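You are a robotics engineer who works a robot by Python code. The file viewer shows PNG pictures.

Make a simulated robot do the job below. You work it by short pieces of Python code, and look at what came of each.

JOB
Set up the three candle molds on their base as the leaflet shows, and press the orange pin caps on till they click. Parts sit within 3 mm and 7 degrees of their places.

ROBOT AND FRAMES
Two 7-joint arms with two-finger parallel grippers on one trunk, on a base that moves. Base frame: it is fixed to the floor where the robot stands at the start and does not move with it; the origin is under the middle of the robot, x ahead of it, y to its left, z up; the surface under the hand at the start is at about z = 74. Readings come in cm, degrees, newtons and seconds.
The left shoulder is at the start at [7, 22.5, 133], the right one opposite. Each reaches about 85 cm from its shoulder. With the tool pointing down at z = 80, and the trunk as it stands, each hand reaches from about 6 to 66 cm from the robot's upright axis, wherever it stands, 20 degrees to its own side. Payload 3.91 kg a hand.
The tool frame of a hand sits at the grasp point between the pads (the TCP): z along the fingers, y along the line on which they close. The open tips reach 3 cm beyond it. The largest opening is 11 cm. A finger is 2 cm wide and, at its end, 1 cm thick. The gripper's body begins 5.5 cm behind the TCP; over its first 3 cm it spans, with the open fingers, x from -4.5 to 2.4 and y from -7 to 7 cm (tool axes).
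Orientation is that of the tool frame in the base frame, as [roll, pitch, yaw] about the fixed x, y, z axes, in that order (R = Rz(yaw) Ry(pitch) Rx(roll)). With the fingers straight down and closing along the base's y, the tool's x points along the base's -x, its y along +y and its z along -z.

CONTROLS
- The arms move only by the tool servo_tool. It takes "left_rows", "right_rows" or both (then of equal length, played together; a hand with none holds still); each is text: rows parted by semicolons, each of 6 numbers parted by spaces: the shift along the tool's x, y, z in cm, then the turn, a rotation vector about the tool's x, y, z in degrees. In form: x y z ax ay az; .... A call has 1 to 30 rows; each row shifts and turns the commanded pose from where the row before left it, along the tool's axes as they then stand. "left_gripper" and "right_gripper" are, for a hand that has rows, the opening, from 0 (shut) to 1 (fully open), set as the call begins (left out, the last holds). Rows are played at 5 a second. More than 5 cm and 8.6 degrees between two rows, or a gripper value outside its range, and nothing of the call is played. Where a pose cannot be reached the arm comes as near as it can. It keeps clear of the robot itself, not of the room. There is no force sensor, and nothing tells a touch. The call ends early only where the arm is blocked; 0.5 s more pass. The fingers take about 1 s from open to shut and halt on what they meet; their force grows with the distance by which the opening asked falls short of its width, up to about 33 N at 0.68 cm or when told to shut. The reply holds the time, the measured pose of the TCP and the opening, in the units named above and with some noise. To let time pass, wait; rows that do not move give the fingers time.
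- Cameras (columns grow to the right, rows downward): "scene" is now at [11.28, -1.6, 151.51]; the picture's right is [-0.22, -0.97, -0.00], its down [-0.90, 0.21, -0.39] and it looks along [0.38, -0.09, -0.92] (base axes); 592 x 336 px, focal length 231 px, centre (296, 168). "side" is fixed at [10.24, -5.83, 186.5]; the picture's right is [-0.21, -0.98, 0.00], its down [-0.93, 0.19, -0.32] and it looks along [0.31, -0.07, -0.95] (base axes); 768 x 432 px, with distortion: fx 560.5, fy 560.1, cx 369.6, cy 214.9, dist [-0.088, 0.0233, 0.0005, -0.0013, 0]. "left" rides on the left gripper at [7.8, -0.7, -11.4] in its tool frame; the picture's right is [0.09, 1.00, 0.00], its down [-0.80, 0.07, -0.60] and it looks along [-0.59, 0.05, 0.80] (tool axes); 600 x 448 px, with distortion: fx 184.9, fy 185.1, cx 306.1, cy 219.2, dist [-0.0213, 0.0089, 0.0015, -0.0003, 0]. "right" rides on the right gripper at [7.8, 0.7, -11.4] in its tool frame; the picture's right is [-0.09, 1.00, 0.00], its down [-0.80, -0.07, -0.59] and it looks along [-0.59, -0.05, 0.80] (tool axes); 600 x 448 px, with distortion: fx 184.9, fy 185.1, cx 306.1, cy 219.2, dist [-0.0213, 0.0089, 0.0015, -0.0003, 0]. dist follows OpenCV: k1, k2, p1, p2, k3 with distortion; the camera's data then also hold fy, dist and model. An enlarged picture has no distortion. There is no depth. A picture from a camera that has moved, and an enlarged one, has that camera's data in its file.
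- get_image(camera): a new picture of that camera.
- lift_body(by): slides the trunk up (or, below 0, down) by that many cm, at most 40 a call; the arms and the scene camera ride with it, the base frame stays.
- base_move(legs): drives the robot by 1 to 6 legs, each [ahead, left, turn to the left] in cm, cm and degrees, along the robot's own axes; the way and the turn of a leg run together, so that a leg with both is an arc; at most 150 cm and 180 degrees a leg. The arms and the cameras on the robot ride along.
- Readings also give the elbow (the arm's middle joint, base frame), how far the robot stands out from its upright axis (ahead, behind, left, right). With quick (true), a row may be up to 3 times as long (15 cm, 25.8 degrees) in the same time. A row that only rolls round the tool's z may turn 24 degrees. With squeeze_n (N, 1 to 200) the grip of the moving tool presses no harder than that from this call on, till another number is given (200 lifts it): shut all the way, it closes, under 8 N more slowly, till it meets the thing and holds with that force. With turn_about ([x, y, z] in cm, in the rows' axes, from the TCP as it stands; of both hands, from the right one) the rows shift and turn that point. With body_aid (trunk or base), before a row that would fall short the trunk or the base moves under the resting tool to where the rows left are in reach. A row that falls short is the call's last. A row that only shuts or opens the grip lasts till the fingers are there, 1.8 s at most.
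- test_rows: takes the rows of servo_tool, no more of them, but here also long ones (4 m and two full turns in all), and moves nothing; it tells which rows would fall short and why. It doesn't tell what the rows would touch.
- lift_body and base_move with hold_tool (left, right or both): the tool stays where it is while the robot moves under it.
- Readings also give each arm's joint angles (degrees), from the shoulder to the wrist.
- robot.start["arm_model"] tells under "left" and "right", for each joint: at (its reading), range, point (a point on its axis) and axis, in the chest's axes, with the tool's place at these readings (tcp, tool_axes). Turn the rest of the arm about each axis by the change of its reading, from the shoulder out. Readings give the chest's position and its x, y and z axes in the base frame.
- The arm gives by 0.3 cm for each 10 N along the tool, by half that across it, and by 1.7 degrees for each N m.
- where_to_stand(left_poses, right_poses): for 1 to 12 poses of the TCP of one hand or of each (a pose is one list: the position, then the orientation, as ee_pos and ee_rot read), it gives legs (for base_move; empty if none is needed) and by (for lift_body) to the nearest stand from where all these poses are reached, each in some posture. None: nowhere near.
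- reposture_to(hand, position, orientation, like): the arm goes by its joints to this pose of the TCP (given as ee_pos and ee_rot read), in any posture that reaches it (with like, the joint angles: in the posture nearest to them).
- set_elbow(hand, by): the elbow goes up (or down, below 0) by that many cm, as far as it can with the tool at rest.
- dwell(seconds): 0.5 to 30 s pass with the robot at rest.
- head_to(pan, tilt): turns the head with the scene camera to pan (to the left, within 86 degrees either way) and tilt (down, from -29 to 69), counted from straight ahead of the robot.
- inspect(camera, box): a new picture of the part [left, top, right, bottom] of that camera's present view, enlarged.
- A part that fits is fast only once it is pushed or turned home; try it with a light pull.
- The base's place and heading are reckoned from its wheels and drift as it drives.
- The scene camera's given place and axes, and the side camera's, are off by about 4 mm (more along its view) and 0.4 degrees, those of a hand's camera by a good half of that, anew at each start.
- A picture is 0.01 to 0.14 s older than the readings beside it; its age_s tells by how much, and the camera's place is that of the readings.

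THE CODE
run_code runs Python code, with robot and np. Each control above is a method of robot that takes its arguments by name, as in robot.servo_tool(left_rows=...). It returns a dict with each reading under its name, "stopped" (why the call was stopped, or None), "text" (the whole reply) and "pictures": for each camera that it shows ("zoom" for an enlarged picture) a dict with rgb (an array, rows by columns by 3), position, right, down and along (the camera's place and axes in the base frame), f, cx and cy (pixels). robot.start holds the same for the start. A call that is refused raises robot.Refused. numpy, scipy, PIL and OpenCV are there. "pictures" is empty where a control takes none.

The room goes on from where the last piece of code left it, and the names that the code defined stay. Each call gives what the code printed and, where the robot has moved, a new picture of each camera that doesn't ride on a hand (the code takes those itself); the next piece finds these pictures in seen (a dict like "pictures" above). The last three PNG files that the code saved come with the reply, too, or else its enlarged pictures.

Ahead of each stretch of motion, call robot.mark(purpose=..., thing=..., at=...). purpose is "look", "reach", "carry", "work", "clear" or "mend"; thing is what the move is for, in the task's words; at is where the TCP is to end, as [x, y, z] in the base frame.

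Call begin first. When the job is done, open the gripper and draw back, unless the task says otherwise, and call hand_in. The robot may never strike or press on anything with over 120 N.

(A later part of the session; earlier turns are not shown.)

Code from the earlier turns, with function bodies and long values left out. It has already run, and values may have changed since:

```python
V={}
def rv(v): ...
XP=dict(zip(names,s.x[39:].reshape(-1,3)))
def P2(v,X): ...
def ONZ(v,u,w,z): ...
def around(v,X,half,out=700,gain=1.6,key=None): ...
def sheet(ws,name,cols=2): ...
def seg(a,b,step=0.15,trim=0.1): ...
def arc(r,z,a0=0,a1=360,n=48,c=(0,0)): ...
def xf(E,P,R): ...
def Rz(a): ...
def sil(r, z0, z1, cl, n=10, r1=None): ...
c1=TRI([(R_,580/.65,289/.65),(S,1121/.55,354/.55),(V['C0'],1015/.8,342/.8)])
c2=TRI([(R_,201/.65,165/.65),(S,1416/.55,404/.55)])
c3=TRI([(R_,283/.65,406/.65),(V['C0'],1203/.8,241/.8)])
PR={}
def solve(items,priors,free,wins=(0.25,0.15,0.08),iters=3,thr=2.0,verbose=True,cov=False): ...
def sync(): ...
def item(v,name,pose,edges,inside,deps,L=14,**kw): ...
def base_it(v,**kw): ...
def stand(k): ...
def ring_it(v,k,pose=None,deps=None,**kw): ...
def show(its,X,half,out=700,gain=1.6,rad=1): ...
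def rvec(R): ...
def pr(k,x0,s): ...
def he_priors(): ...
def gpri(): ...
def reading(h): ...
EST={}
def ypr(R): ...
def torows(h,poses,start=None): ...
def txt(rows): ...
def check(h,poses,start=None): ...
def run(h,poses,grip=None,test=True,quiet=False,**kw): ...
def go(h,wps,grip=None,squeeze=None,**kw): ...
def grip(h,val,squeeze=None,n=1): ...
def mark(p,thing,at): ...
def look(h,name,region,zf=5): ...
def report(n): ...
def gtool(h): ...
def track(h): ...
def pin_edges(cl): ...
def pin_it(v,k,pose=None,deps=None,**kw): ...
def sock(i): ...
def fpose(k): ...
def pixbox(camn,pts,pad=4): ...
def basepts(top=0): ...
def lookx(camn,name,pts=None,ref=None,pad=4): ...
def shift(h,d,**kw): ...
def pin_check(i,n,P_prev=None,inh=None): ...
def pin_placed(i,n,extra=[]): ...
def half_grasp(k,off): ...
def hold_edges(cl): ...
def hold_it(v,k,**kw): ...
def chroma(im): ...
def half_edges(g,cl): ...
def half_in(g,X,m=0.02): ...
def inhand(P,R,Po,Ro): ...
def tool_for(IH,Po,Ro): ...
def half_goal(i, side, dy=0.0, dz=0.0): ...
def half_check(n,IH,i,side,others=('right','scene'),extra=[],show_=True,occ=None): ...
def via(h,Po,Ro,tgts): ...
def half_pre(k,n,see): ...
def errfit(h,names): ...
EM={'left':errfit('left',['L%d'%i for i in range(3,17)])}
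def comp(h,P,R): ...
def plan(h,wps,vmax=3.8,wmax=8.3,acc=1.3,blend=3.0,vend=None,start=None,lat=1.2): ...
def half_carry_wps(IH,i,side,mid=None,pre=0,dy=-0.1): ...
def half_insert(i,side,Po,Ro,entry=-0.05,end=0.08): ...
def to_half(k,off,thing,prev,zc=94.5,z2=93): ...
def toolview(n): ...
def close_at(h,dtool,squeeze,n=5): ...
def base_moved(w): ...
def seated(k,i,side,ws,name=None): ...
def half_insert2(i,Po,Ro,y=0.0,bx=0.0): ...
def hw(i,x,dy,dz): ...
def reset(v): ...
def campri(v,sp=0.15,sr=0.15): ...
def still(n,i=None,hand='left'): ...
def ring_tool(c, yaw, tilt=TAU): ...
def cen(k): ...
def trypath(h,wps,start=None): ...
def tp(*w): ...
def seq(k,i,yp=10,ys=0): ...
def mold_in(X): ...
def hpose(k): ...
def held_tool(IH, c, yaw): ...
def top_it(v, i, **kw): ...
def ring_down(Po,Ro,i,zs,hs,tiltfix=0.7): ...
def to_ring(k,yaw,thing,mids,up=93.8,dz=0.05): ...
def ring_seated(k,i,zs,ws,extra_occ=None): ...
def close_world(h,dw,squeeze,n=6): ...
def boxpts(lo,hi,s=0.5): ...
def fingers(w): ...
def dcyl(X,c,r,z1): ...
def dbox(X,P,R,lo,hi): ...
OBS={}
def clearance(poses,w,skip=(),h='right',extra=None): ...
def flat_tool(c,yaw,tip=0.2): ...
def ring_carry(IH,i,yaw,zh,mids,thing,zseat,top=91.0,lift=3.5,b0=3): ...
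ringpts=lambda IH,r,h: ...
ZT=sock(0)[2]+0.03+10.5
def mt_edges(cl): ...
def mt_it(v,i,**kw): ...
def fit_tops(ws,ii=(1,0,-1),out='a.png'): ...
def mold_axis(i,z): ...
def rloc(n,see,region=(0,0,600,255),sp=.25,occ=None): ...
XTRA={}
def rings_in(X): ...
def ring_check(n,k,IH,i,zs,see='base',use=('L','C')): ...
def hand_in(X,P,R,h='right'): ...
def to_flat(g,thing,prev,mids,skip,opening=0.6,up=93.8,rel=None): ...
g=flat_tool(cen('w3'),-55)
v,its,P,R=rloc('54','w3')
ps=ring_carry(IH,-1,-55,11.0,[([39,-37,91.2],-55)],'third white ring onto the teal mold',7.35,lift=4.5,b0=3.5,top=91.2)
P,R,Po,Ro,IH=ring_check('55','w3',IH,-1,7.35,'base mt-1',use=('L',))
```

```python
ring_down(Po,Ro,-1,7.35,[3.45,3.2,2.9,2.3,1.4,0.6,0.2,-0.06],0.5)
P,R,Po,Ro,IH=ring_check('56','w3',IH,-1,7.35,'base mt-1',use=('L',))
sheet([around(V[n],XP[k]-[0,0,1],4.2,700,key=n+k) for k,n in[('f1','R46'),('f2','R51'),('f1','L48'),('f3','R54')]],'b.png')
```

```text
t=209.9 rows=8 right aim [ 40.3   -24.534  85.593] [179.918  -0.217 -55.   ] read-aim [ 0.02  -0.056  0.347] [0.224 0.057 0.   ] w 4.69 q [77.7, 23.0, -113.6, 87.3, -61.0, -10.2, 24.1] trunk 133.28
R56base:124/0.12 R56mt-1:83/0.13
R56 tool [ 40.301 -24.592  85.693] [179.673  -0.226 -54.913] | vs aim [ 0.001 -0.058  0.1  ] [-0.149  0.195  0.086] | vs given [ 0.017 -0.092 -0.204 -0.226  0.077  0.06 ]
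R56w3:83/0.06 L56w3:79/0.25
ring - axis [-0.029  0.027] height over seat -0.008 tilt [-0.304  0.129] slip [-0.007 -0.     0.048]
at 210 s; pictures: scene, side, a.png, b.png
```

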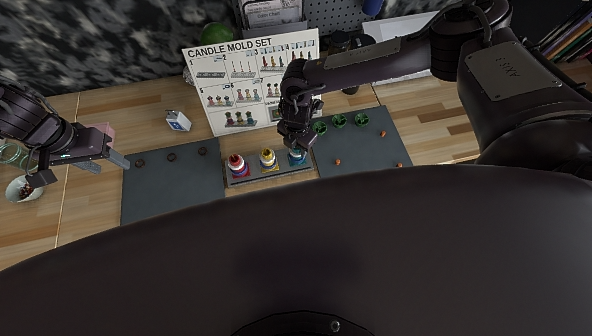

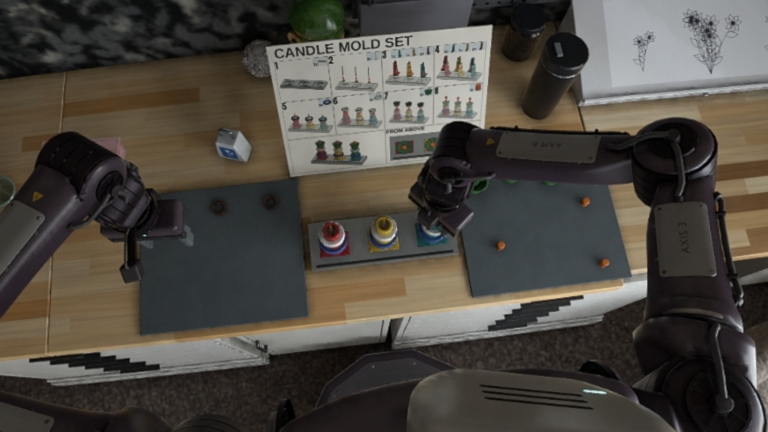

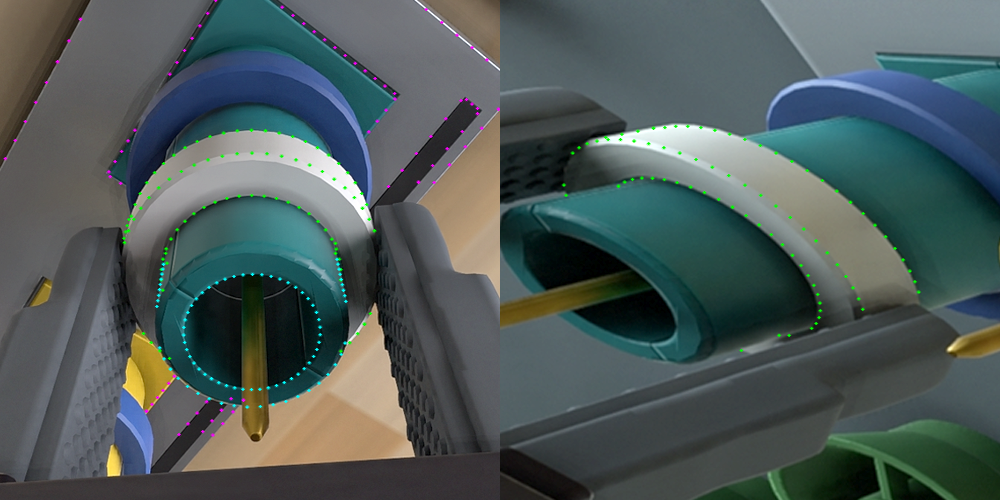

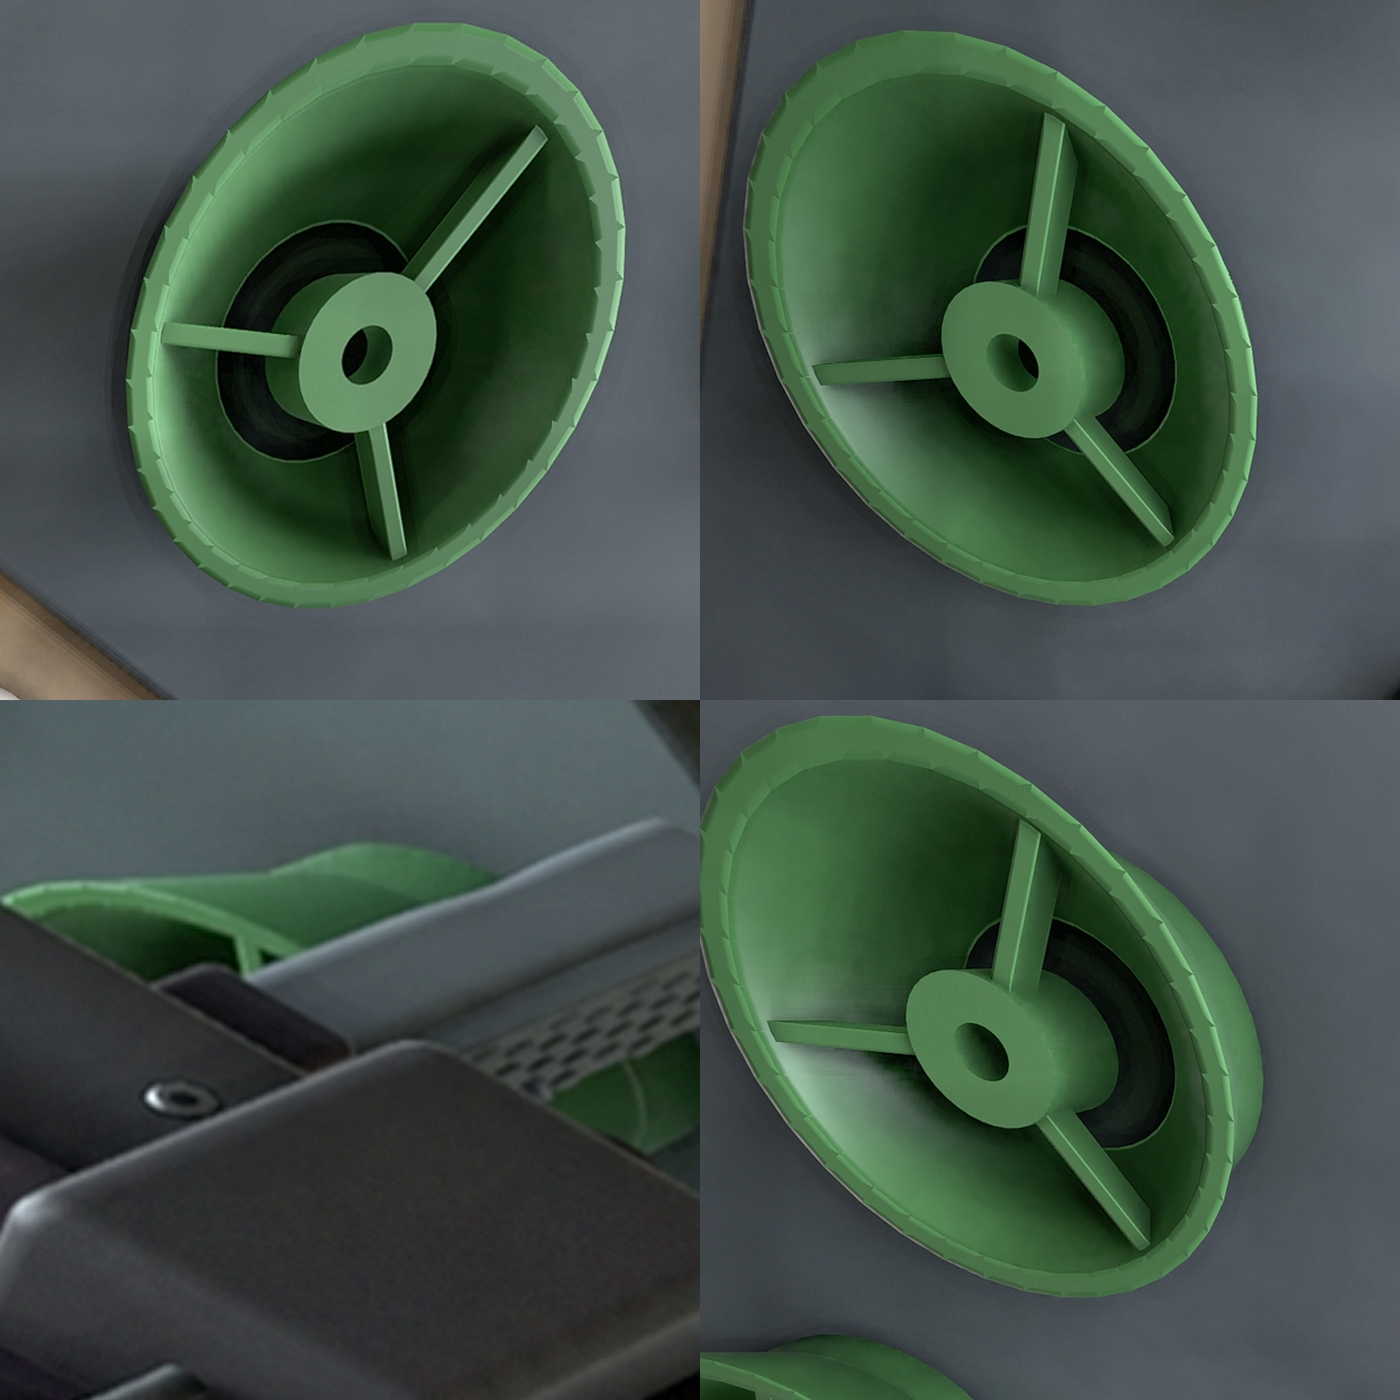

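```python
PR['gf']=np.array([2.72,2.8,0.75,2.8,0.26,0.1,2.65,1.25,1.0,2.1])
def fun_edges(cl):
    ro,zr,rh,zh,r0,sw,zs,rt,zt,rs=PR['gf']
    E=[arc(ro,zr,n=64),arc(rh,zh,n=36),arc(r0,zh,n=20),arc(rt,zt,n=36),arc(rs,0.03,n=48)]
    for a in(0,120,240):
        for s in(1,-1): E.append(xf(seg([0.9,s*sw,zs],[2.1,s*sw,zs],10),np.zeros(3),Rz(a)))
    return np.vstack(E)
def fun_in(X,m=0.04):
    ro,zr,rh,zh,r0,sw,zs,rt,zt,rs=PR['gf'];r=np.hypot(X[...,0],X[...,1]);z=X[...,2];t=np.clip((z-zt)/(zr-zt),0,1)
    out=rs-0.15+(ro-rs+0.1)*t;inn=rt+(ro-0.3-rt)*t
    return (z>0.05)&(z<zr-m)&(((r<np.maximum(out,(rs-.05)*(z<0.8))-m)&(r>inn+m))|((r<rh-m)&(r>r0+m)&(z>1.2)&(z<zh-m)))
def fun_it(v,k,pose=None,deps=None,**kw): return item(v,k,pose or stand(k),fun_edges,fun_in,(deps or [k,'zs'])+['gf'],L=6,**kw)
for k in('f1','f2','f3'):
    X=XP[k]+[0,0.08,0];PR[k]=np.array([X[0],X[1],-95.])
def spoke_yaw(v,k):
    a=np.arange(-155,-35,1.);P_=stand(k)()[0];val=[]
    for x in a:
        pts=np.array([P_+Rz(x+o)@[r,0,2.65] for o in(0,120,240) for r in np.linspace(1,2,8)]);u=P2(v,pts).round().astype(int)
        pts2=np.array([P_+Rz(x+o)@[r,s*.3,2.65] for o in(0,120,240) for r in np.linspace(1,2,8) for s in(1,-1)]);u2=P2(v,pts2).round().astype(int)
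        val.append(v['rgb'][u[:,1],u[:,0],1].mean()-v['rgb'][u2[:,1],u2[:,0],1].mean())
    return a[np.argmax(val)]
for k in('f1','f2','f3'): PR[k][2]=spoke_yaw(V['S1'],k);print(k,PR[k])
fv={'f1':['S1','L1','R0','C1','R46','R51'],'f2':['S1','L1','R0','R34','C1','R51'],'f3':['S1','L1','R34','C1','R54']}
its=[fun_it(V[n],k) for k in fv for n in fv[k]]
solve([i for i in its if i['v']['name'] in('S1','L1','C1','R0','R34')],[pr('gf',PR['gf'].copy(),.1)],['gf','f1','f2','f3'],wins=(0.25,0.15,0.1),verbose=False)
cs=['R46','R51','R54']
solve(its+[ring_it(V['R46'],'w1'),ring_it(V['R46'],'w2'),ring_it(V['R51'],'w2'),ring_it(V['R51'],'w3'),ring_it(V['R54'],'w3')],[pr('gf',PR['gf'].copy(),.1)]+[campri(V[n],.05,.08) for n in cs],['gf','f1','f2','f3']+['cam_'+n for n in cs],wins=(0.15,0.1,0.07,0.05));sync()
print(PR['gf'],[PR[k] for k in fv])
sheet([show([fun_it(V[n],k)],stand(k)()[0]+[0,0,1.6],4.2,500) for k,n in[('f1','R46'),('f2','R34'),('f3','L1')]],'a.png',3)
PR['gc']=np.array([0.8,2.0,0.12])
def cap_edges(cl):
    r,h,c=PR['gc'];b=np.degrees(np.arctan2(cl[1],cl[0]))
    return np.vstack([sil(r,0.25,h-.25,cl,10),arc(r-.3*c,h-.3*c,b+100,b+260,20),arc(r-.3*c,.3*c,b-80,b+80,20)])
def cap_it(v,k,pose=None,deps=None,**kw): return item(v,k,pose or stand(k),cap_edges,None,(deps or [k,'zs'])+['gc'],feat=chroma,**kw)
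for k,c in(('c1',c1),('c2',c2),('c3',c3)): PR[k]=ONZ(V['S1'],*P2(V['S0'],c[0])[0],76.5)[:2]
PR['c3']=c3[0][:2].copy()
cv={'c1':['S1','L1','R0','R34','C1'],'c2':['S1','R0','R34','C1'],'c3':['S1','L1','R0','R34','C1','R54']}
its=[cap_it(V[n],k) for k in cv for n in cv[k]]
solve(its,[pr('gc',PR['gc'].copy(),[.1,.2,.01])],['gc','c1','c2','c3'],wins=(0.35,0.25,0.15,0.1,0.06));print(PR['gc'],[PR[k] for k in cv])
sheet([show([cap_it(V[n],k)],stand(k)()[0]+[0,0,1],2.4,400) for k,n in[('c1','R34'),('c2','R34'),('c3','L1'),('c3','R54')]],'b.png',4)
```

```text
f1 [ 49.307 -36.506 -94.   ]
f2 [ 50.207 -44.683 -88.   ]
f3 [ 47.777 -53.018 -97.   ]
S1f1:227/0.1 L1f1:218/0.12 R0f1:231/0.08 C1f1:230/0.18 R46f1:205/0.04 R51f1:200/0.05 S1f2:228/0.09 L1f2:228/0.14 R0f2:230/0.1 R34f2:210/0.1 C1f2:228/0.15 R51f2:211/0.05 S1f3:227/0.09 L1f3:214/0.14 R34f3:227/0.13 C1f3:220/0.2 R54f3:218/0.05 R46w1:164/0.11 R46w2:153/0.15 R51w2:161/0.11 R51w3:153/0.12 R54w3:154/0.1
[2.695 2.636 0.756 2.635 0.258 0.107 2.535 1.24  0.841 2.04 ] [array([ 49.41 , -36.52 , -94.855]), array([ 50.215, -44.716, -86.951]), array([ 47.999, -53.054, -94.856])]
S1c1:0/0 L1c1:0/0 R0c1:0/0 R34c1:0/0 C1c1:0/0 S1c2:0/0 R0c2:0/0 R34c2:0/0 C1c2:0/0 S1c3:60/0.07 L1c3:60/0.17 R0c3:60/0.06 R34c3:60/0.06 C1c3:60/0.15 R54c3:38/0.06
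[0.768 1.775 0.115] [array([ 24.572, -77.15 ]), array([ 16.807, -96.631]), array([ 40.572, -58.746])]
at 210 s; pictures: a.png, b.png
```

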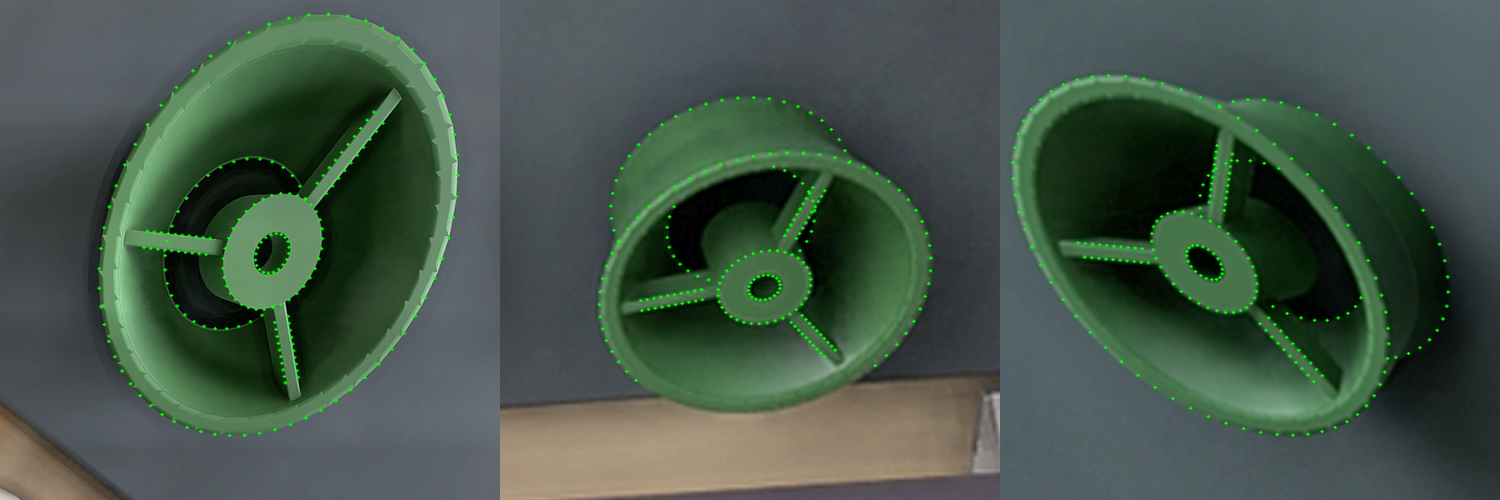

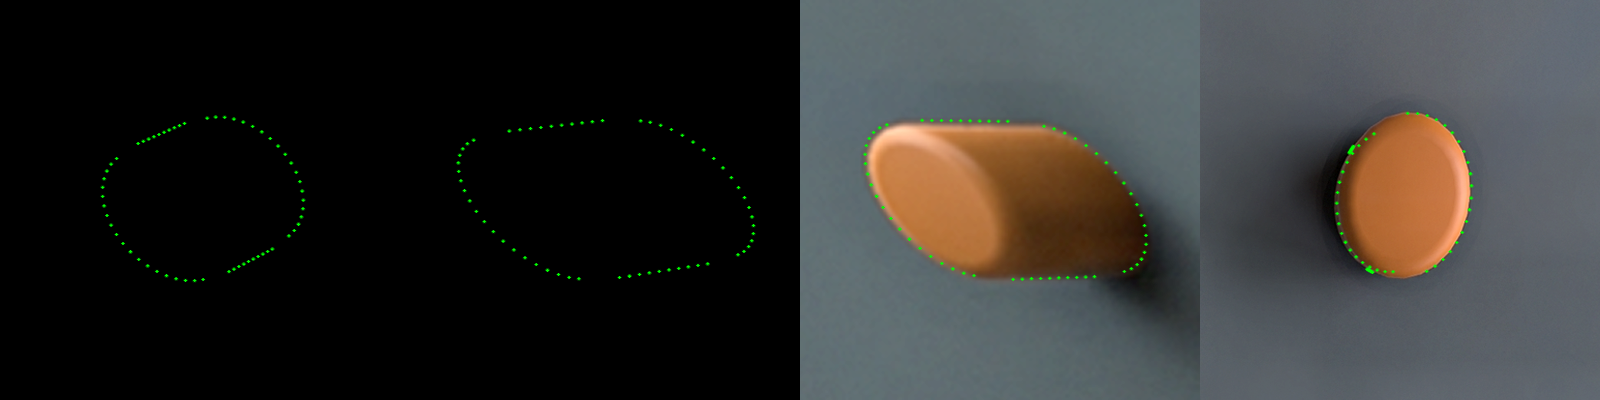

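```python
PR['c1']=c1[0][:2].copy();PR['c2']=ONZ(V['S0'],1416/.55,404/.55,76.3)[:2]
its=[cap_it(V[n],k) for k in cv for n in cv[k]]
solve(its,[pr('gc',PR['gc'].copy(),[.1,.2,.01])],['gc','c1','c2','c3'],wins=(0.35,0.25,0.15,0.1,0.06));print(PR['gc'],[PR[k] for k in cv])
for k in cv: OBS[k]=[(cen(k),0.85,76.4)];XTRA[k]=lambda v,k=k:cap_it(v,k)
for k in fv: OBS[k]=[(cen(k),2.72,77.2)];XTRA[k]=lambda v,k=k:fun_it(v,k)
EM['right']=np.array([-0.08,-0.07,-0.08,0,0])
g=flat_tool(cen('f1'),-55,1.3)
ps=to_flat(g,'first green funnel','third white ring',[],('f1',),opening=0.62,rel=0.6)
P0,R0_=EST['right'];gc=comp('right',*g)
ps=plan('right',[(np.r_[P0[:2],93.5],R0_),(np.r_[gc[0][:2],91],gc[1]),gc],blend=[2,4],vend=(0.5,0.4));clearance(ps[3:],6.8,('f1',))
run('right',ps,grip=0.62)
v,its,P,R=rloc('57','f1 f2 f3')
print('funnel in tool',R.T@(cen('f1')-P))
sheet([show(its,cen('f1'),10,600)],'a.png',1)
```

```text
S1c1:60/0.11 L1c1:60/0.17 R0c1:60/0.09 R34c1:60/0.08 C1c1:60/0.16 S1c2:60/0.11 R0c2:60/0.09 R34c2:60/0.1 C1c2:57/0.21 S1c3:60/0.07 L1c3:60/0.2 R0c3:60/0.08 R34c3:60/0.05 C1c3:60/0.15 R54c3:38/0.09
[0.767 1.766 0.102] [array([ 34.899, -38.207]), array([ 26.955, -58.387]), array([ 40.574, -58.746])]
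t=210.7 rows=1 right aim [ 40.3   -24.534  85.593] [179.918  -0.217 -55.   ] read-aim [-0.    -0.066  0.067] [0.167 0.14  0.1  ] w 6.61 q [77.5, 22.8, -113.6, 87.1, -60.9, -10.2, 24.1] trunk 133.27
clearance {'matR': (1.38, 10), 'mold-1': (1.75, 0), 'leaflet': (2.94, 10)}
clearance {'matR': (1.38, 11), 'mold-1': (1.74, 0), 'leaflet': (2.95, 11)}
t=214.2 rows=15 right aim [ 49.49  -36.45   78.906] [180.   0. -55.] read-aim [0.01  0.09  0.284] [ 0.114 -0.164 -0.4  ] w 6.81 q [70.9, 20.8, -116.9, 53.3, -52.0, 4.1, -1.3] trunk 133.29
R57f1:220/0.06 R57f2:206/0.05 R57f3:0/0
R57 tool [ 49.479 -36.485  78.915] [180.19   -0.088 -55.332] | vs aim [-0.012 -0.035  0.009] [ 0.036 -0.207 -0.332] | vs given [ 0.072 -0.031 -0.059 -0.052  0.03  -0.077]
funnel in tool [-0.017  0.091  4.389]
at 214 s; pictures: scene, side, a.png
```

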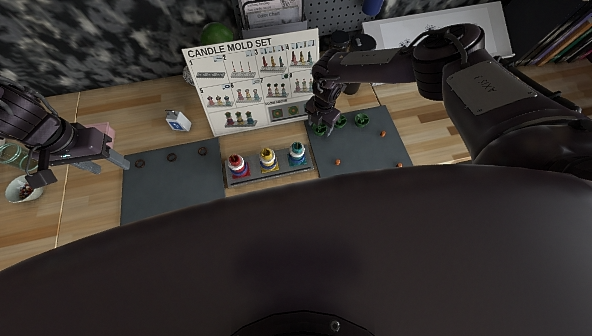

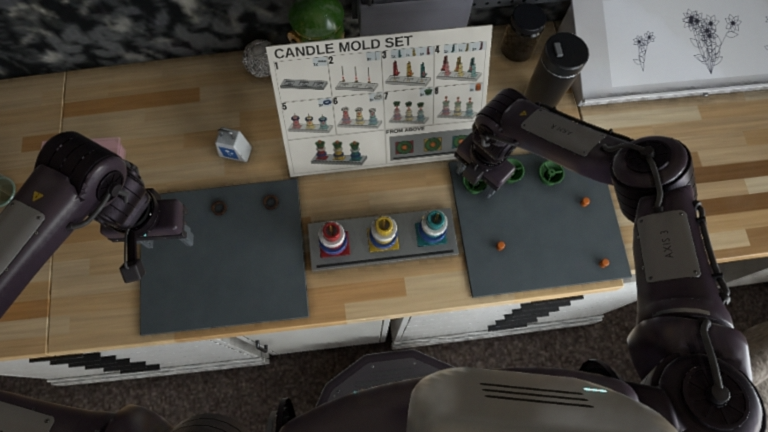

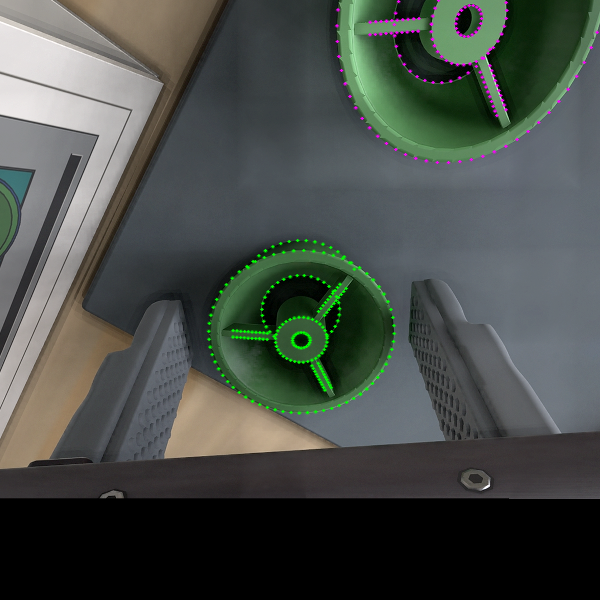

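```python
ws=still('57')
for k,i in(('w1',1),('w2',0),('w3',-1)): ring_seated(k,i,7.35,ws)
fit_tops(ws,out=None)
PR['gt']=np.array([0.45,0.08])
def tip_edges(cl):
    r=PR['gp'][0];L,rt=PR['gt'];b=np.arctan2(cl[1],cl[0]);E=[sil(r,-2.3,-L-.05,cl,14)]
    for s in(1,-1):
        n=np.array([np.cos(b+s*np.pi/2),np.sin(b+s*np.pi/2),0]);E.append(seg(n*r-[0,0,L],n*rt,5,0.08))
    E.append(arc(rt,0,np.degrees(b)+135,np.degrees(b)+225,5));return np.vstack(E)
def tip_it(v,i,**kw): k='tp%d'%i;return item(v,k,lambda:(PR[k][:3].copy(),np.eye(3)),tip_edges,None,[k,'gt'],**kw)
def fit_tips(ws,ii=(1,0,-1),out='a.png',geo=False,more={}):
    ims=[]
    for i in ii:
        k='tp%d'%i;x0=np.r_[sock(i)[:2],88.28];PR[k]=PR.get(k,x0).copy();its=[tip_it(w,i) for w in ws+more.get(i,[])]
        solve(its,[pr(k,x0,[.2,.2,.1]),pr('gt',[.45,.08],[.1,.02])],[k]+(['gt'] if geo else []),wins=(0.15,0.1,0.06,0.04),verbose=False);print(k,PR[k]-x0,'vs mold top',(PR[k]-PR['mt%d'%i])[:2],PR['gt'])
        ims+=[show([it],PR[k]-[0,0,.7],1.6,300,gain=2) for it in its]
    if out: sheet(ims,out,len(its))
fit_tips(ws,geo=True,more={1:[V['R50']],0:[V['R53']],-1:[V['R56']]})
```

```text
C57w1:126/0.16 S57w1:116/0.13 L57w1:115/0.13
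w1 off seat [ 0.006  0.076 -0.024 -0.528  0.226  0.   ]
C57w2:125/0.2 S57w2:123/0.11 L57w2:111/0.12
w2 off seat [ 0.003 -0.08  -0.    -0.359 -0.087 -0.   ]
C57w3:126/0.22 S57w3:126/0.14 L57w3:111/0.13
w3 off seat [-0.054  0.048  0.003 -0.101 -0.2   -0.   ]
mt1 [-0.053 -0.048 -0.001]
mt0 [-0.072 -0.05   0.   ]
mt-1 [-0.014 -0.003  0.011]
tp1 [-0.04  -0.066  0.042] vs mold top [ 0.013 -0.018] [0.36  0.086]
tp0 [-0.061  0.015  0.047] vs mold top [0.011 0.065] [0.319 0.081]
tp-1 [ 0.056 -0.081  0.103] vs mold top [ 0.07  -0.078] [0.306 0.075]
at 214 s; pictures: b.png, a.png
```

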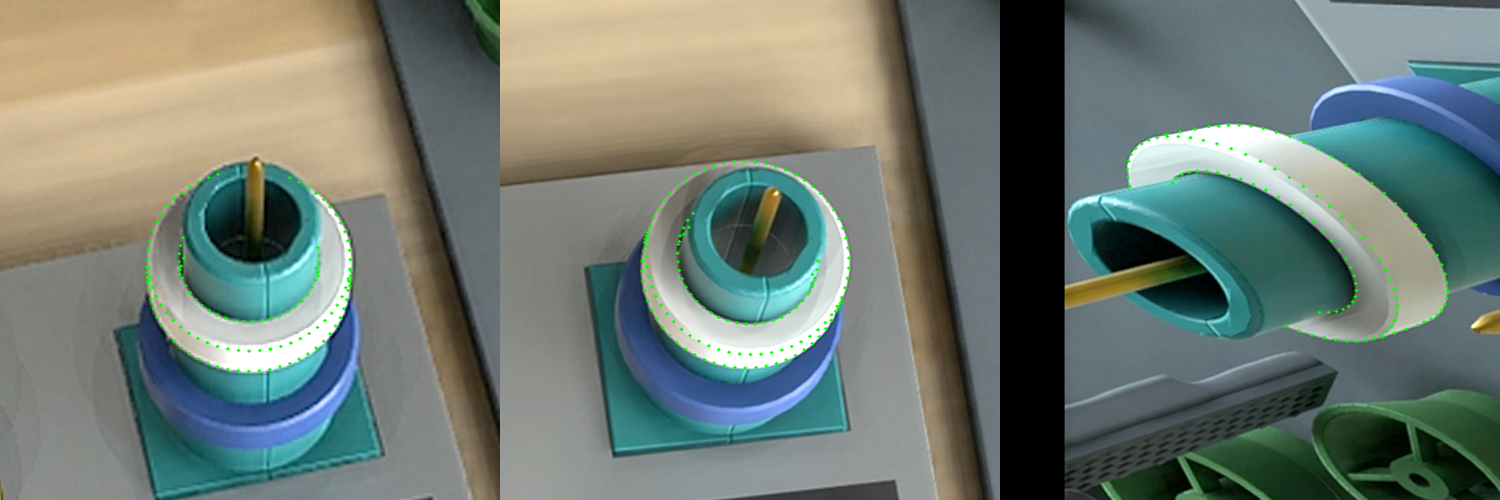

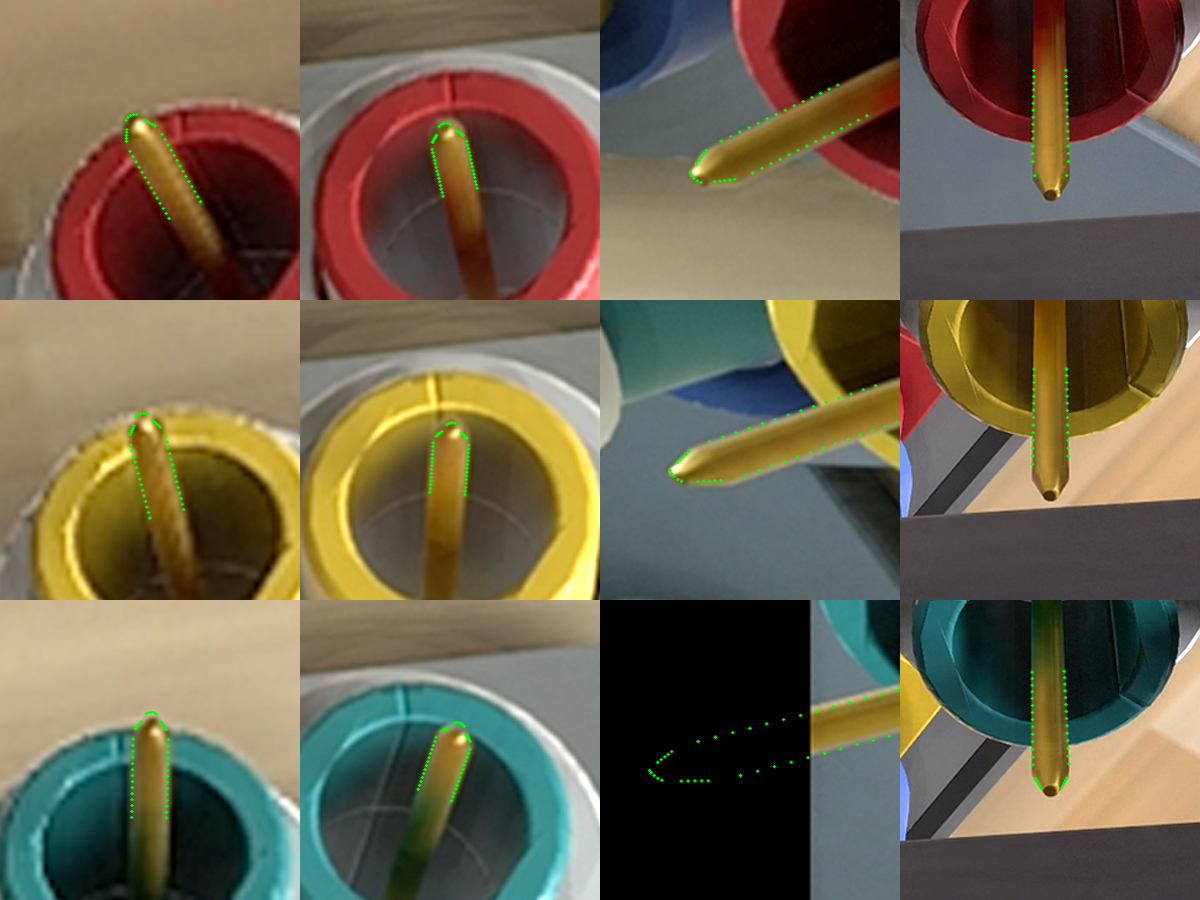

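```python
grip('right',0.0,squeeze=12)
IH=inhand(P,R,*stand('f1')());IH[0][1]=-0.02
FY=PR['base'][3]-90
def fun_goal(i,z,w=0.5):  # z: height of the funnel's underside over its seat
    xy=w*PR['tp%d'%i][:2]+(1-w)*PR['mt%d'%i][:2];return np.r_[xy,ZT-0.8+z],Rz(FY)
def fun_carry(IH,i,mids,thing,lift=6):
    P0,R0_=EST['right'];mark('carry',thing,tool_for(IH,*fun_goal(i,0))[0]);c,Rf=fun_goal(i,3.45,1)
    wps=[(P0+[0,0,lift],R0_)]+[tool_for(IH,np.array(m,float),Rf) for m in mids]+[comp('right',*tool_for(IH,np.r_[c[:2],91.6],Rf)),comp('right',*tool_for(IH,c,Rf))]
    ps=plan('right',wps,blend=[4]+[5]*len(mids)+[1.8],vend=(0.5,0.5))
    print(np.array([p+r_@IH[0] for p,r_ in ps]).round(1).tolist())
    clearance(ps[:-3],5.4,('f1','f2','f3')[:[1,0,-1].index(i)+1],extra=np.vstack([arc(2.05,0,n=24)[:,:3],arc(2.7,2.6,n=24)[:,:3]])@IH[1].T+IH[0]);return ps
EM['right']=np.array([0.0,-0.04,0.03,0,0])
ps=fun_carry(IH,1,[[48,-22,91.6]],'first green funnel onto the red mold')
run('right',ps)
def fun_check(n,IH,i,see,use=('L','C')):
    P0,R0_=EST['right'];c0=P0+R0_@IH[0]
    v,its,P,R=rloc(n,see,occ=lambda X:(np.hypot(X[...,0]-c0[0],X[...,1]-c0[1])<2.15+0.25*np.clip(X[...,2]-c0[2],0,3))&(X[...,2]>c0[2]-.1)&(X[...,2]<c0[2]+2.7))
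    pts=np.r_[basepts(),basepts()+[0,0,16]];ws=[]
    for u in use:
        w=lookx({'L':'left','C':'scene','S':'side'}[u],u+n,pts);ws.append(w)
        if u!='S': solve([base_it(w,occ=lambda X:mold_in(X)|rings_in(X))],[campri(w,.25)],['cam_'+w['name']],wins=(0.5,0.4,0.25,0.15,0.08),verbose=False)
    sync()
    Po=P+R@IH[0];Ro=R@IH[1];yaw=ypr(Ro)[2];x0=np.r_[Po,rvec(Ro@Rz(-yaw))[:2],yaw];PR['o']=x0.copy()
    ri=[fun_it(v,'o',fpose('o'),['o'],wt=1)]+[fun_it(w,'o',fpose('o'),['o'],occ=lambda X:hand_in(X,P,R)) for w in ws]
    solve(ri,[pr('o',x0,[.3,.3,.1,3,3,3])],['o'],wins=(0.3,0.2,0.12,0.07,0.05))
    Po,Ro=fpose('o')();IH2=inhand(P,R,Po,Ro)
    print('hub bottom - pin',(Po+Ro@[0,0,1.1]-PR['tp%d'%i])[:2],'skirt - mold',(Po-PR['mt%d'%i])[:2],'height over seat',round(Po[2]-ZT+0.8,3),'tilt',PR['o'][3:5],'yaw',PR['o'][5]-FY,'slip',IH2[0]-IH[0])
    sheet([show([ri[0]]+its,Po+[0,0,1.3],5,500,gain=1.8)]+[show([it],Po+[0,0,1.3],5.5,500,gain=1.8) for it in ri[1:]],'a.png',len(ri))
    return P,R,Po,Ro,IH2
P,R,Po,Ro,IH=fun_check('58',IH,1,'base mt0 mt-1')
```

```text
t=216.1 rows=1 right aim [ 49.49  -36.45   78.906] [180.   0. -55.] read-aim [ 0.17  -0.12   0.344] [ 0.107  0.196 -0.4  ] w 5.22 q [70.9, 20.4, -116.9, 52.4, -52.4, 4.6, -1.5] trunk 133.29
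[[49.5, -36.4, 75.2], [49.5, -36.4, 77.1], [49.4, -35.7, 79.9], [49.3, -34.0, 82.3], [49.0, -31.3, 84.5], [48.7, -28.4, 86.7], [48.4, -25.4, 88.9], [47.8, -22.2, 90.7], [46.9, -18.8, 91.5], [45.7, -15.3, 91.6], [44.4, -11.8, 91.6], [43.3, -8.5, 91.6], [42.5, -6.2, 91.6], [42.1, -5.1, 91.0], [42.0, -4.8, 89.5], [42.0, -4.8, 88.6], [42.0, -4.8, 88.2]]
clearance {'matR': (0.32, 0), 'f2': (2.93, 0)}
t=219.9 rows=17 right aim [41.996 -4.848 92.566] [180.19   -0.088 -55.341] read-aim [ 0.084 -0.202  0.284] [ 0.521  0.104 -0.159] w 5.22 q [86.0, -9.8, -112.2, 68.8, -67.8, 3.7, 40.8] trunk 132.62
R58base:230/0.13 R58mt0:92/0.08 R58mt-1:0/0
R58 tool [42.008 -4.947 92.648] [180.505   0.141 -55.418] | vs aim [ 0.012 -0.099  0.082] [ 0.368 -0.129 -0.077] | vs given [-0.057 -0.092 -0.189  0.024 -0.211  0.003]
R58o:203/0.07 L58o:204/0.22 C58o:0/0
hub bottom - pin [ 0.007 -0.019] skirt - mold [ 0.036 -0.032] height over seat 3.464 tilt [ 0.266 -0.824] yaw -0.42373878787567776 slip [-0.013 -0.01   0.038]
at 220 s; pictures: scene, side, a.png
```

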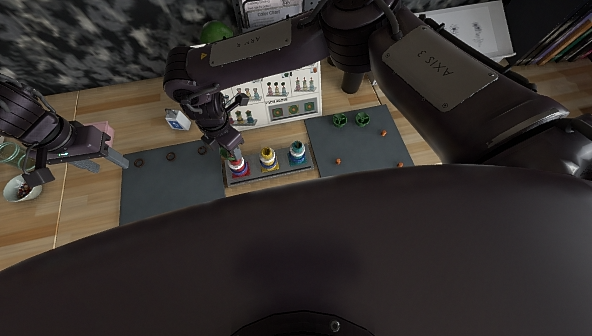

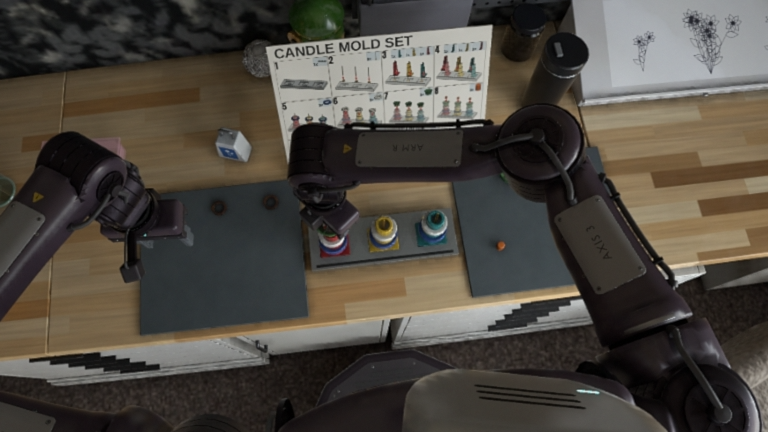

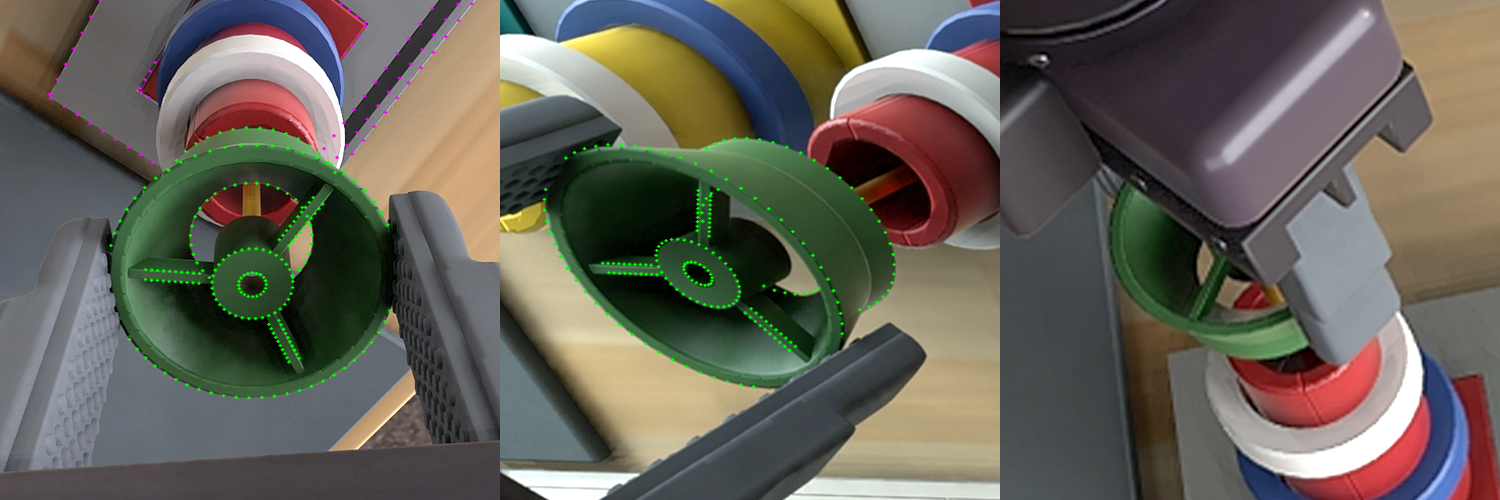

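```python
def fun_down(Po,Ro,i):
    Rt=rv(-0.5*np.r_[PR['o'][3:5],0])@Rz(FY-PR['o'][5])@Ro
    tg=[]
    for z,w in((3.15,1),(2.75,1),(2.4,1),(2.0,1),(1.4,.6),(0.95,.3),(0.6,.3),(0.25,.3),(-0.04,.3)):
        c=fun_goal(i,z,w)[0];tg.append((c-(Rt@[0,0,1.1]-[0,0,1.1])*w,Rt))
    run('right',via('right',Po,Ro,tg))
fun_down(Po,Ro,1)
P,R,Po,Ro,IH=fun_check('59',IH,1,'base mt0 mt-1',use=('L',))
```

```text
t=221.9 rows=9 right aim [41.998 -4.81  89.062] [179.776   0.04  -54.917] read-aim [-0.028 -0.16   0.278] [ 0.063  0.015 -0.283] w 5.22 q [81.9, -12.0, -115.2, 63.7, -65.3, 2.9, 38.3] trunk 132.62
R59base:193/0.1 R59mt0:91/0.06 R59mt-1:0/0
R59 tool [41.981 -4.945 89.133] [180.084  -0.082 -55.12 ] | vs aim [-0.016 -0.135  0.071] [ 0.077 -0.321 -0.203] | vs given [-0.016 -0.007 -0.181  0.05  -0.151  0.094]
R59o:203/0.05 L59o:199/0.26
hub bottom - pin [-0.042 -0.037] skirt - mold [-0.021 -0.057] height over seat -0.06 tilt [-0.127 -0.436] yaw -0.17320270933625181 slip [-0.012  0.007  0.009]
at 222 s; pictures: scene, side, a.png
```

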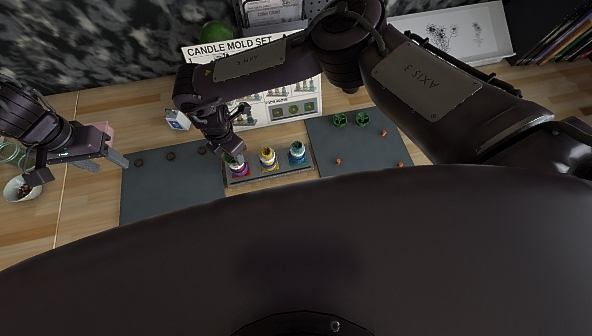

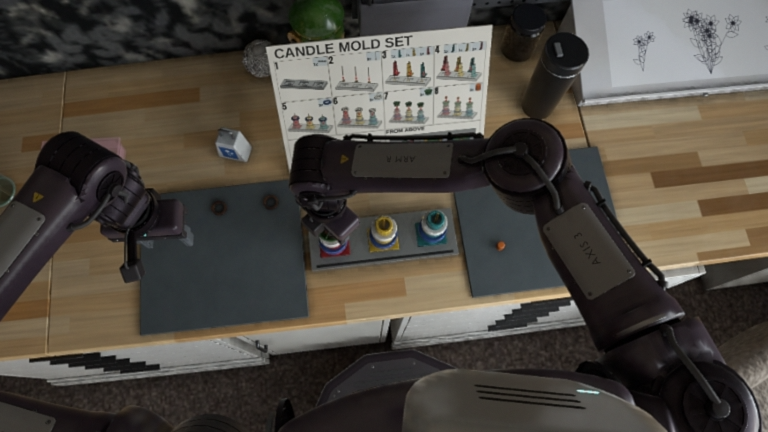

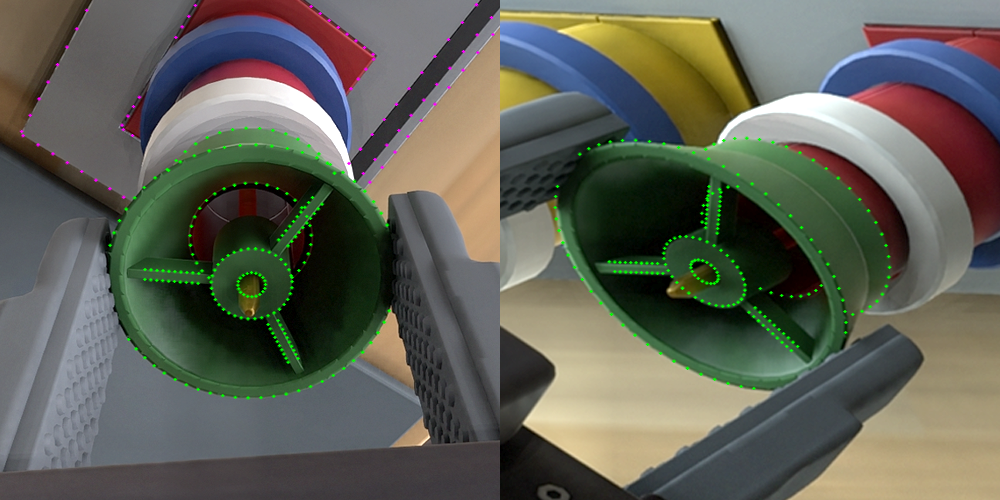

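```python
del OBS['f1']
for i in(1,0,-1): OBS[f'fun{i}']=[(sock(i),2.75,87.45)]
EM['right']=np.array([-0.03,-0.06,0.0,0,0])
g=flat_tool(cen('f2'),-52,1.3)
ps=to_flat(g,'second green funnel','first green funnel',[([47,-30,94],None)],('f2',),opening=0.62,up=94.2)
run('right',ps,grip=0.62)
v,its,P,R=rloc('60','f2 f3')
print('funnel in tool',R.T@(cen('f2')-P))
ws=still('60')
def fun_seated(k,i,ws):
    x0=np.r_[PR['mt%d'%i][:2],ZT-0.8,0,0,FY];PR['s'+k]=x0.copy()
    ri=[fun_it(w,k,fpose('s'+k),['s'+k]) for w in ws]
    solve(ri,[pr('s'+k,x0,[.2,.2,.2,3,3,5])],['s'+k],wins=(0.25,0.15,0.1,0.06));print(k,'off seat',PR['s'+k]-x0)
    sheet([show([it],x0[:3]+[0,0,1],5,500,gain=2) for it in ri],'b.png',len(ri))
fun_seated('f1',1,ws)
```

```text
t=222.4 rows=1 right aim [41.998 -4.81  89.062] [179.776   0.04  -54.917] read-aim [-0.018 -0.12   0.278] [ 0.006  0.097 -0.283] w 6.82 q [81.9, -12.1, -115.2, 63.5, -65.4, 3.0, 38.3] trunk 132.62
clearance {'fun1': (1.17, 0), 'matR': (1.3, 16), 'f3': (1.98, 16), 'pin0': (2.81, 3), 'pin1': (2.84, 0), 'pin-1': (2.86, 5)}
t=226.7 rows=20 right aim [ 50.245 -44.656  78.826] [180.   0. -52.] read-aim [-0.085  0.016  0.154] [ 0.097  0.202 -0.3  ] w 6.82 q [73.3, 24.4, -125.0, 48.2, -47.4, 13.8, -8.6] trunk 132.89
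R60f2:221/0.06 R60f3:215/0.05
R60 tool [ 50.184 -44.684  78.721] [179.844   0.138 -52.291] | vs aim [-0.061 -0.029 -0.105] [ 0.013  0.208 -0.291] | vs given [ 0.094 -0.108 -0.254 -0.017  0.052 -0.015]
funnel in tool [ 0.054 -0.017  4.195]
C60f1:221/0.14 S60f1:221/0.11 L60f1:218/0.1
f1 off seat [ 0.022  0.012 -0.057  0.568 -0.009 -0.025]
at 227 s; pictures: scene, side, b.png
```

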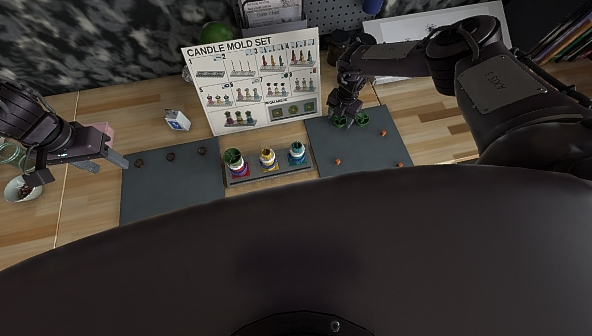

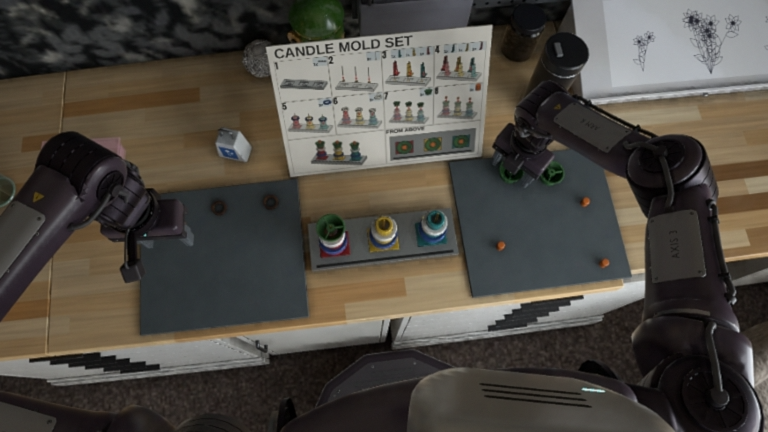

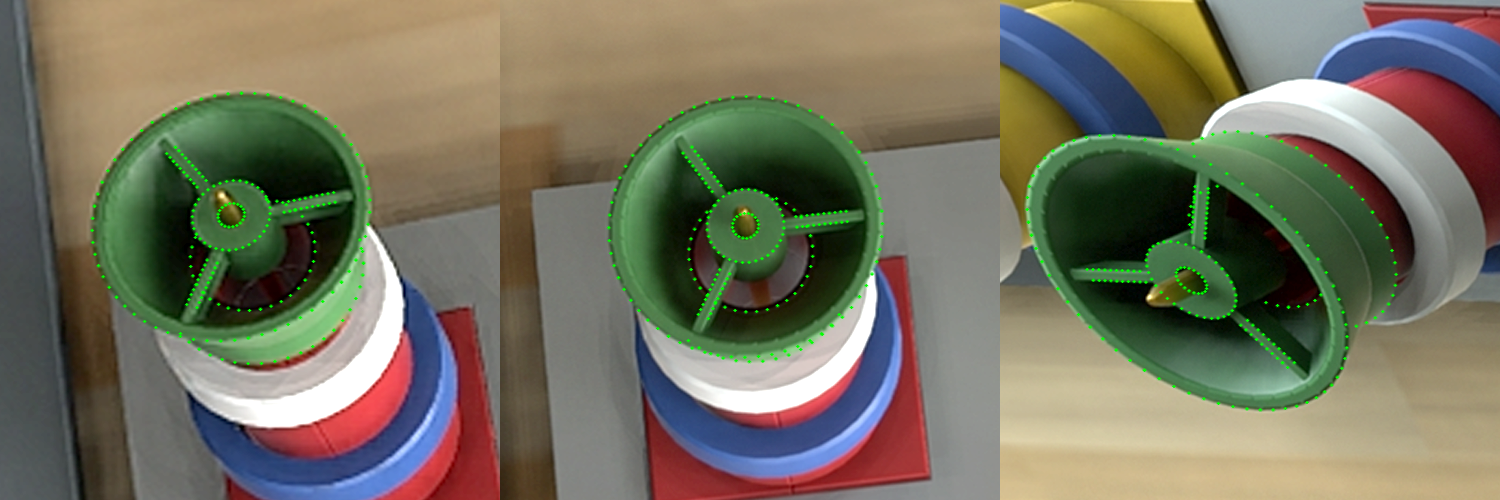

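```python
grip('right',0.0,squeeze=12)
IH=inhand(P,R,*stand('f2')());IH[0][1]=-0.02
EM['right']=np.array([0.0,-0.08,0.05,0,0])
sv={k:OBS.pop(k) for k in('fun0','fun-1')}
ps=fun_carry(IH,0,[[47,-30,91.6]],'second green funnel onto the yellow mold')
run('right',ps);OBS.update(sv)
P,R,Po,Ro,IH=fun_check('61',IH,0,'base mt-1',use=('L',))
```

```text
t=228.6 rows=1 right aim [ 50.245 -44.656  78.826] [180.   0. -52.] read-aim [-0.115 -0.124  0.094] [ 0.202 -0.097 -0.4  ] w 5.31 q [73.4, 25.0, -124.7, 49.0, -47.2, 13.2, -8.5] trunk 132.89
[[50.3, -44.7, 75.3], [50.3, -44.7, 77.1], [50.2, -44.1, 79.8], [49.8, -42.5, 82.1], [49.2, -39.9, 84.2], [48.6, -37.1, 86.3], [47.9, -34.2, 88.4], [47.2, -31.2, 90.3], [46.2, -27.9, 91.4], [44.9, -24.5, 91.6], [43.6, -21.1, 91.6], [42.4, -18.0, 91.6], [41.6, -15.9, 91.5], [41.2, -14.9, 90.9], [41.2, -14.7, 89.4], [41.2, -14.7, 88.6], [41.2, -14.7, 88.2]]
clearance {'matR': (0.42, 0), 'f3': (2.43, 0)}
t=232.4 rows=17 right aim [ 41.121 -14.629  92.352] [179.844   0.138 -60.203] read-aim [-0.071 -0.251  0.218] [ 0.23  -0.279 -0.298] w 5.31 q [83.5, 9.5, -108.3, 85.2, -69.7, -4.9, 41.4] trunk 133.05
R61base:219/0.1 R61mt-1:92/0.1
R61 tool [ 41.081 -14.776  92.31 ] [180.208   0.022 -60.422] | vs aim [-0.04  -0.146 -0.042] [ 0.08  -0.374 -0.219] | vs given [-0.028 -0.209 -0.138 -0.112 -0.147 -0.033]
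R61o:206/0.09 L61o:203/0.13
hub bottom - pin [-0.069  0.005] skirt - mold [-0.054  0.067] height over seat 3.307 tilt [-0.151 -0.216] yaw -0.272098022071944 slip [-0.08   0.014  0.052]
at 232 s; pictures: scene, side, a.png
```

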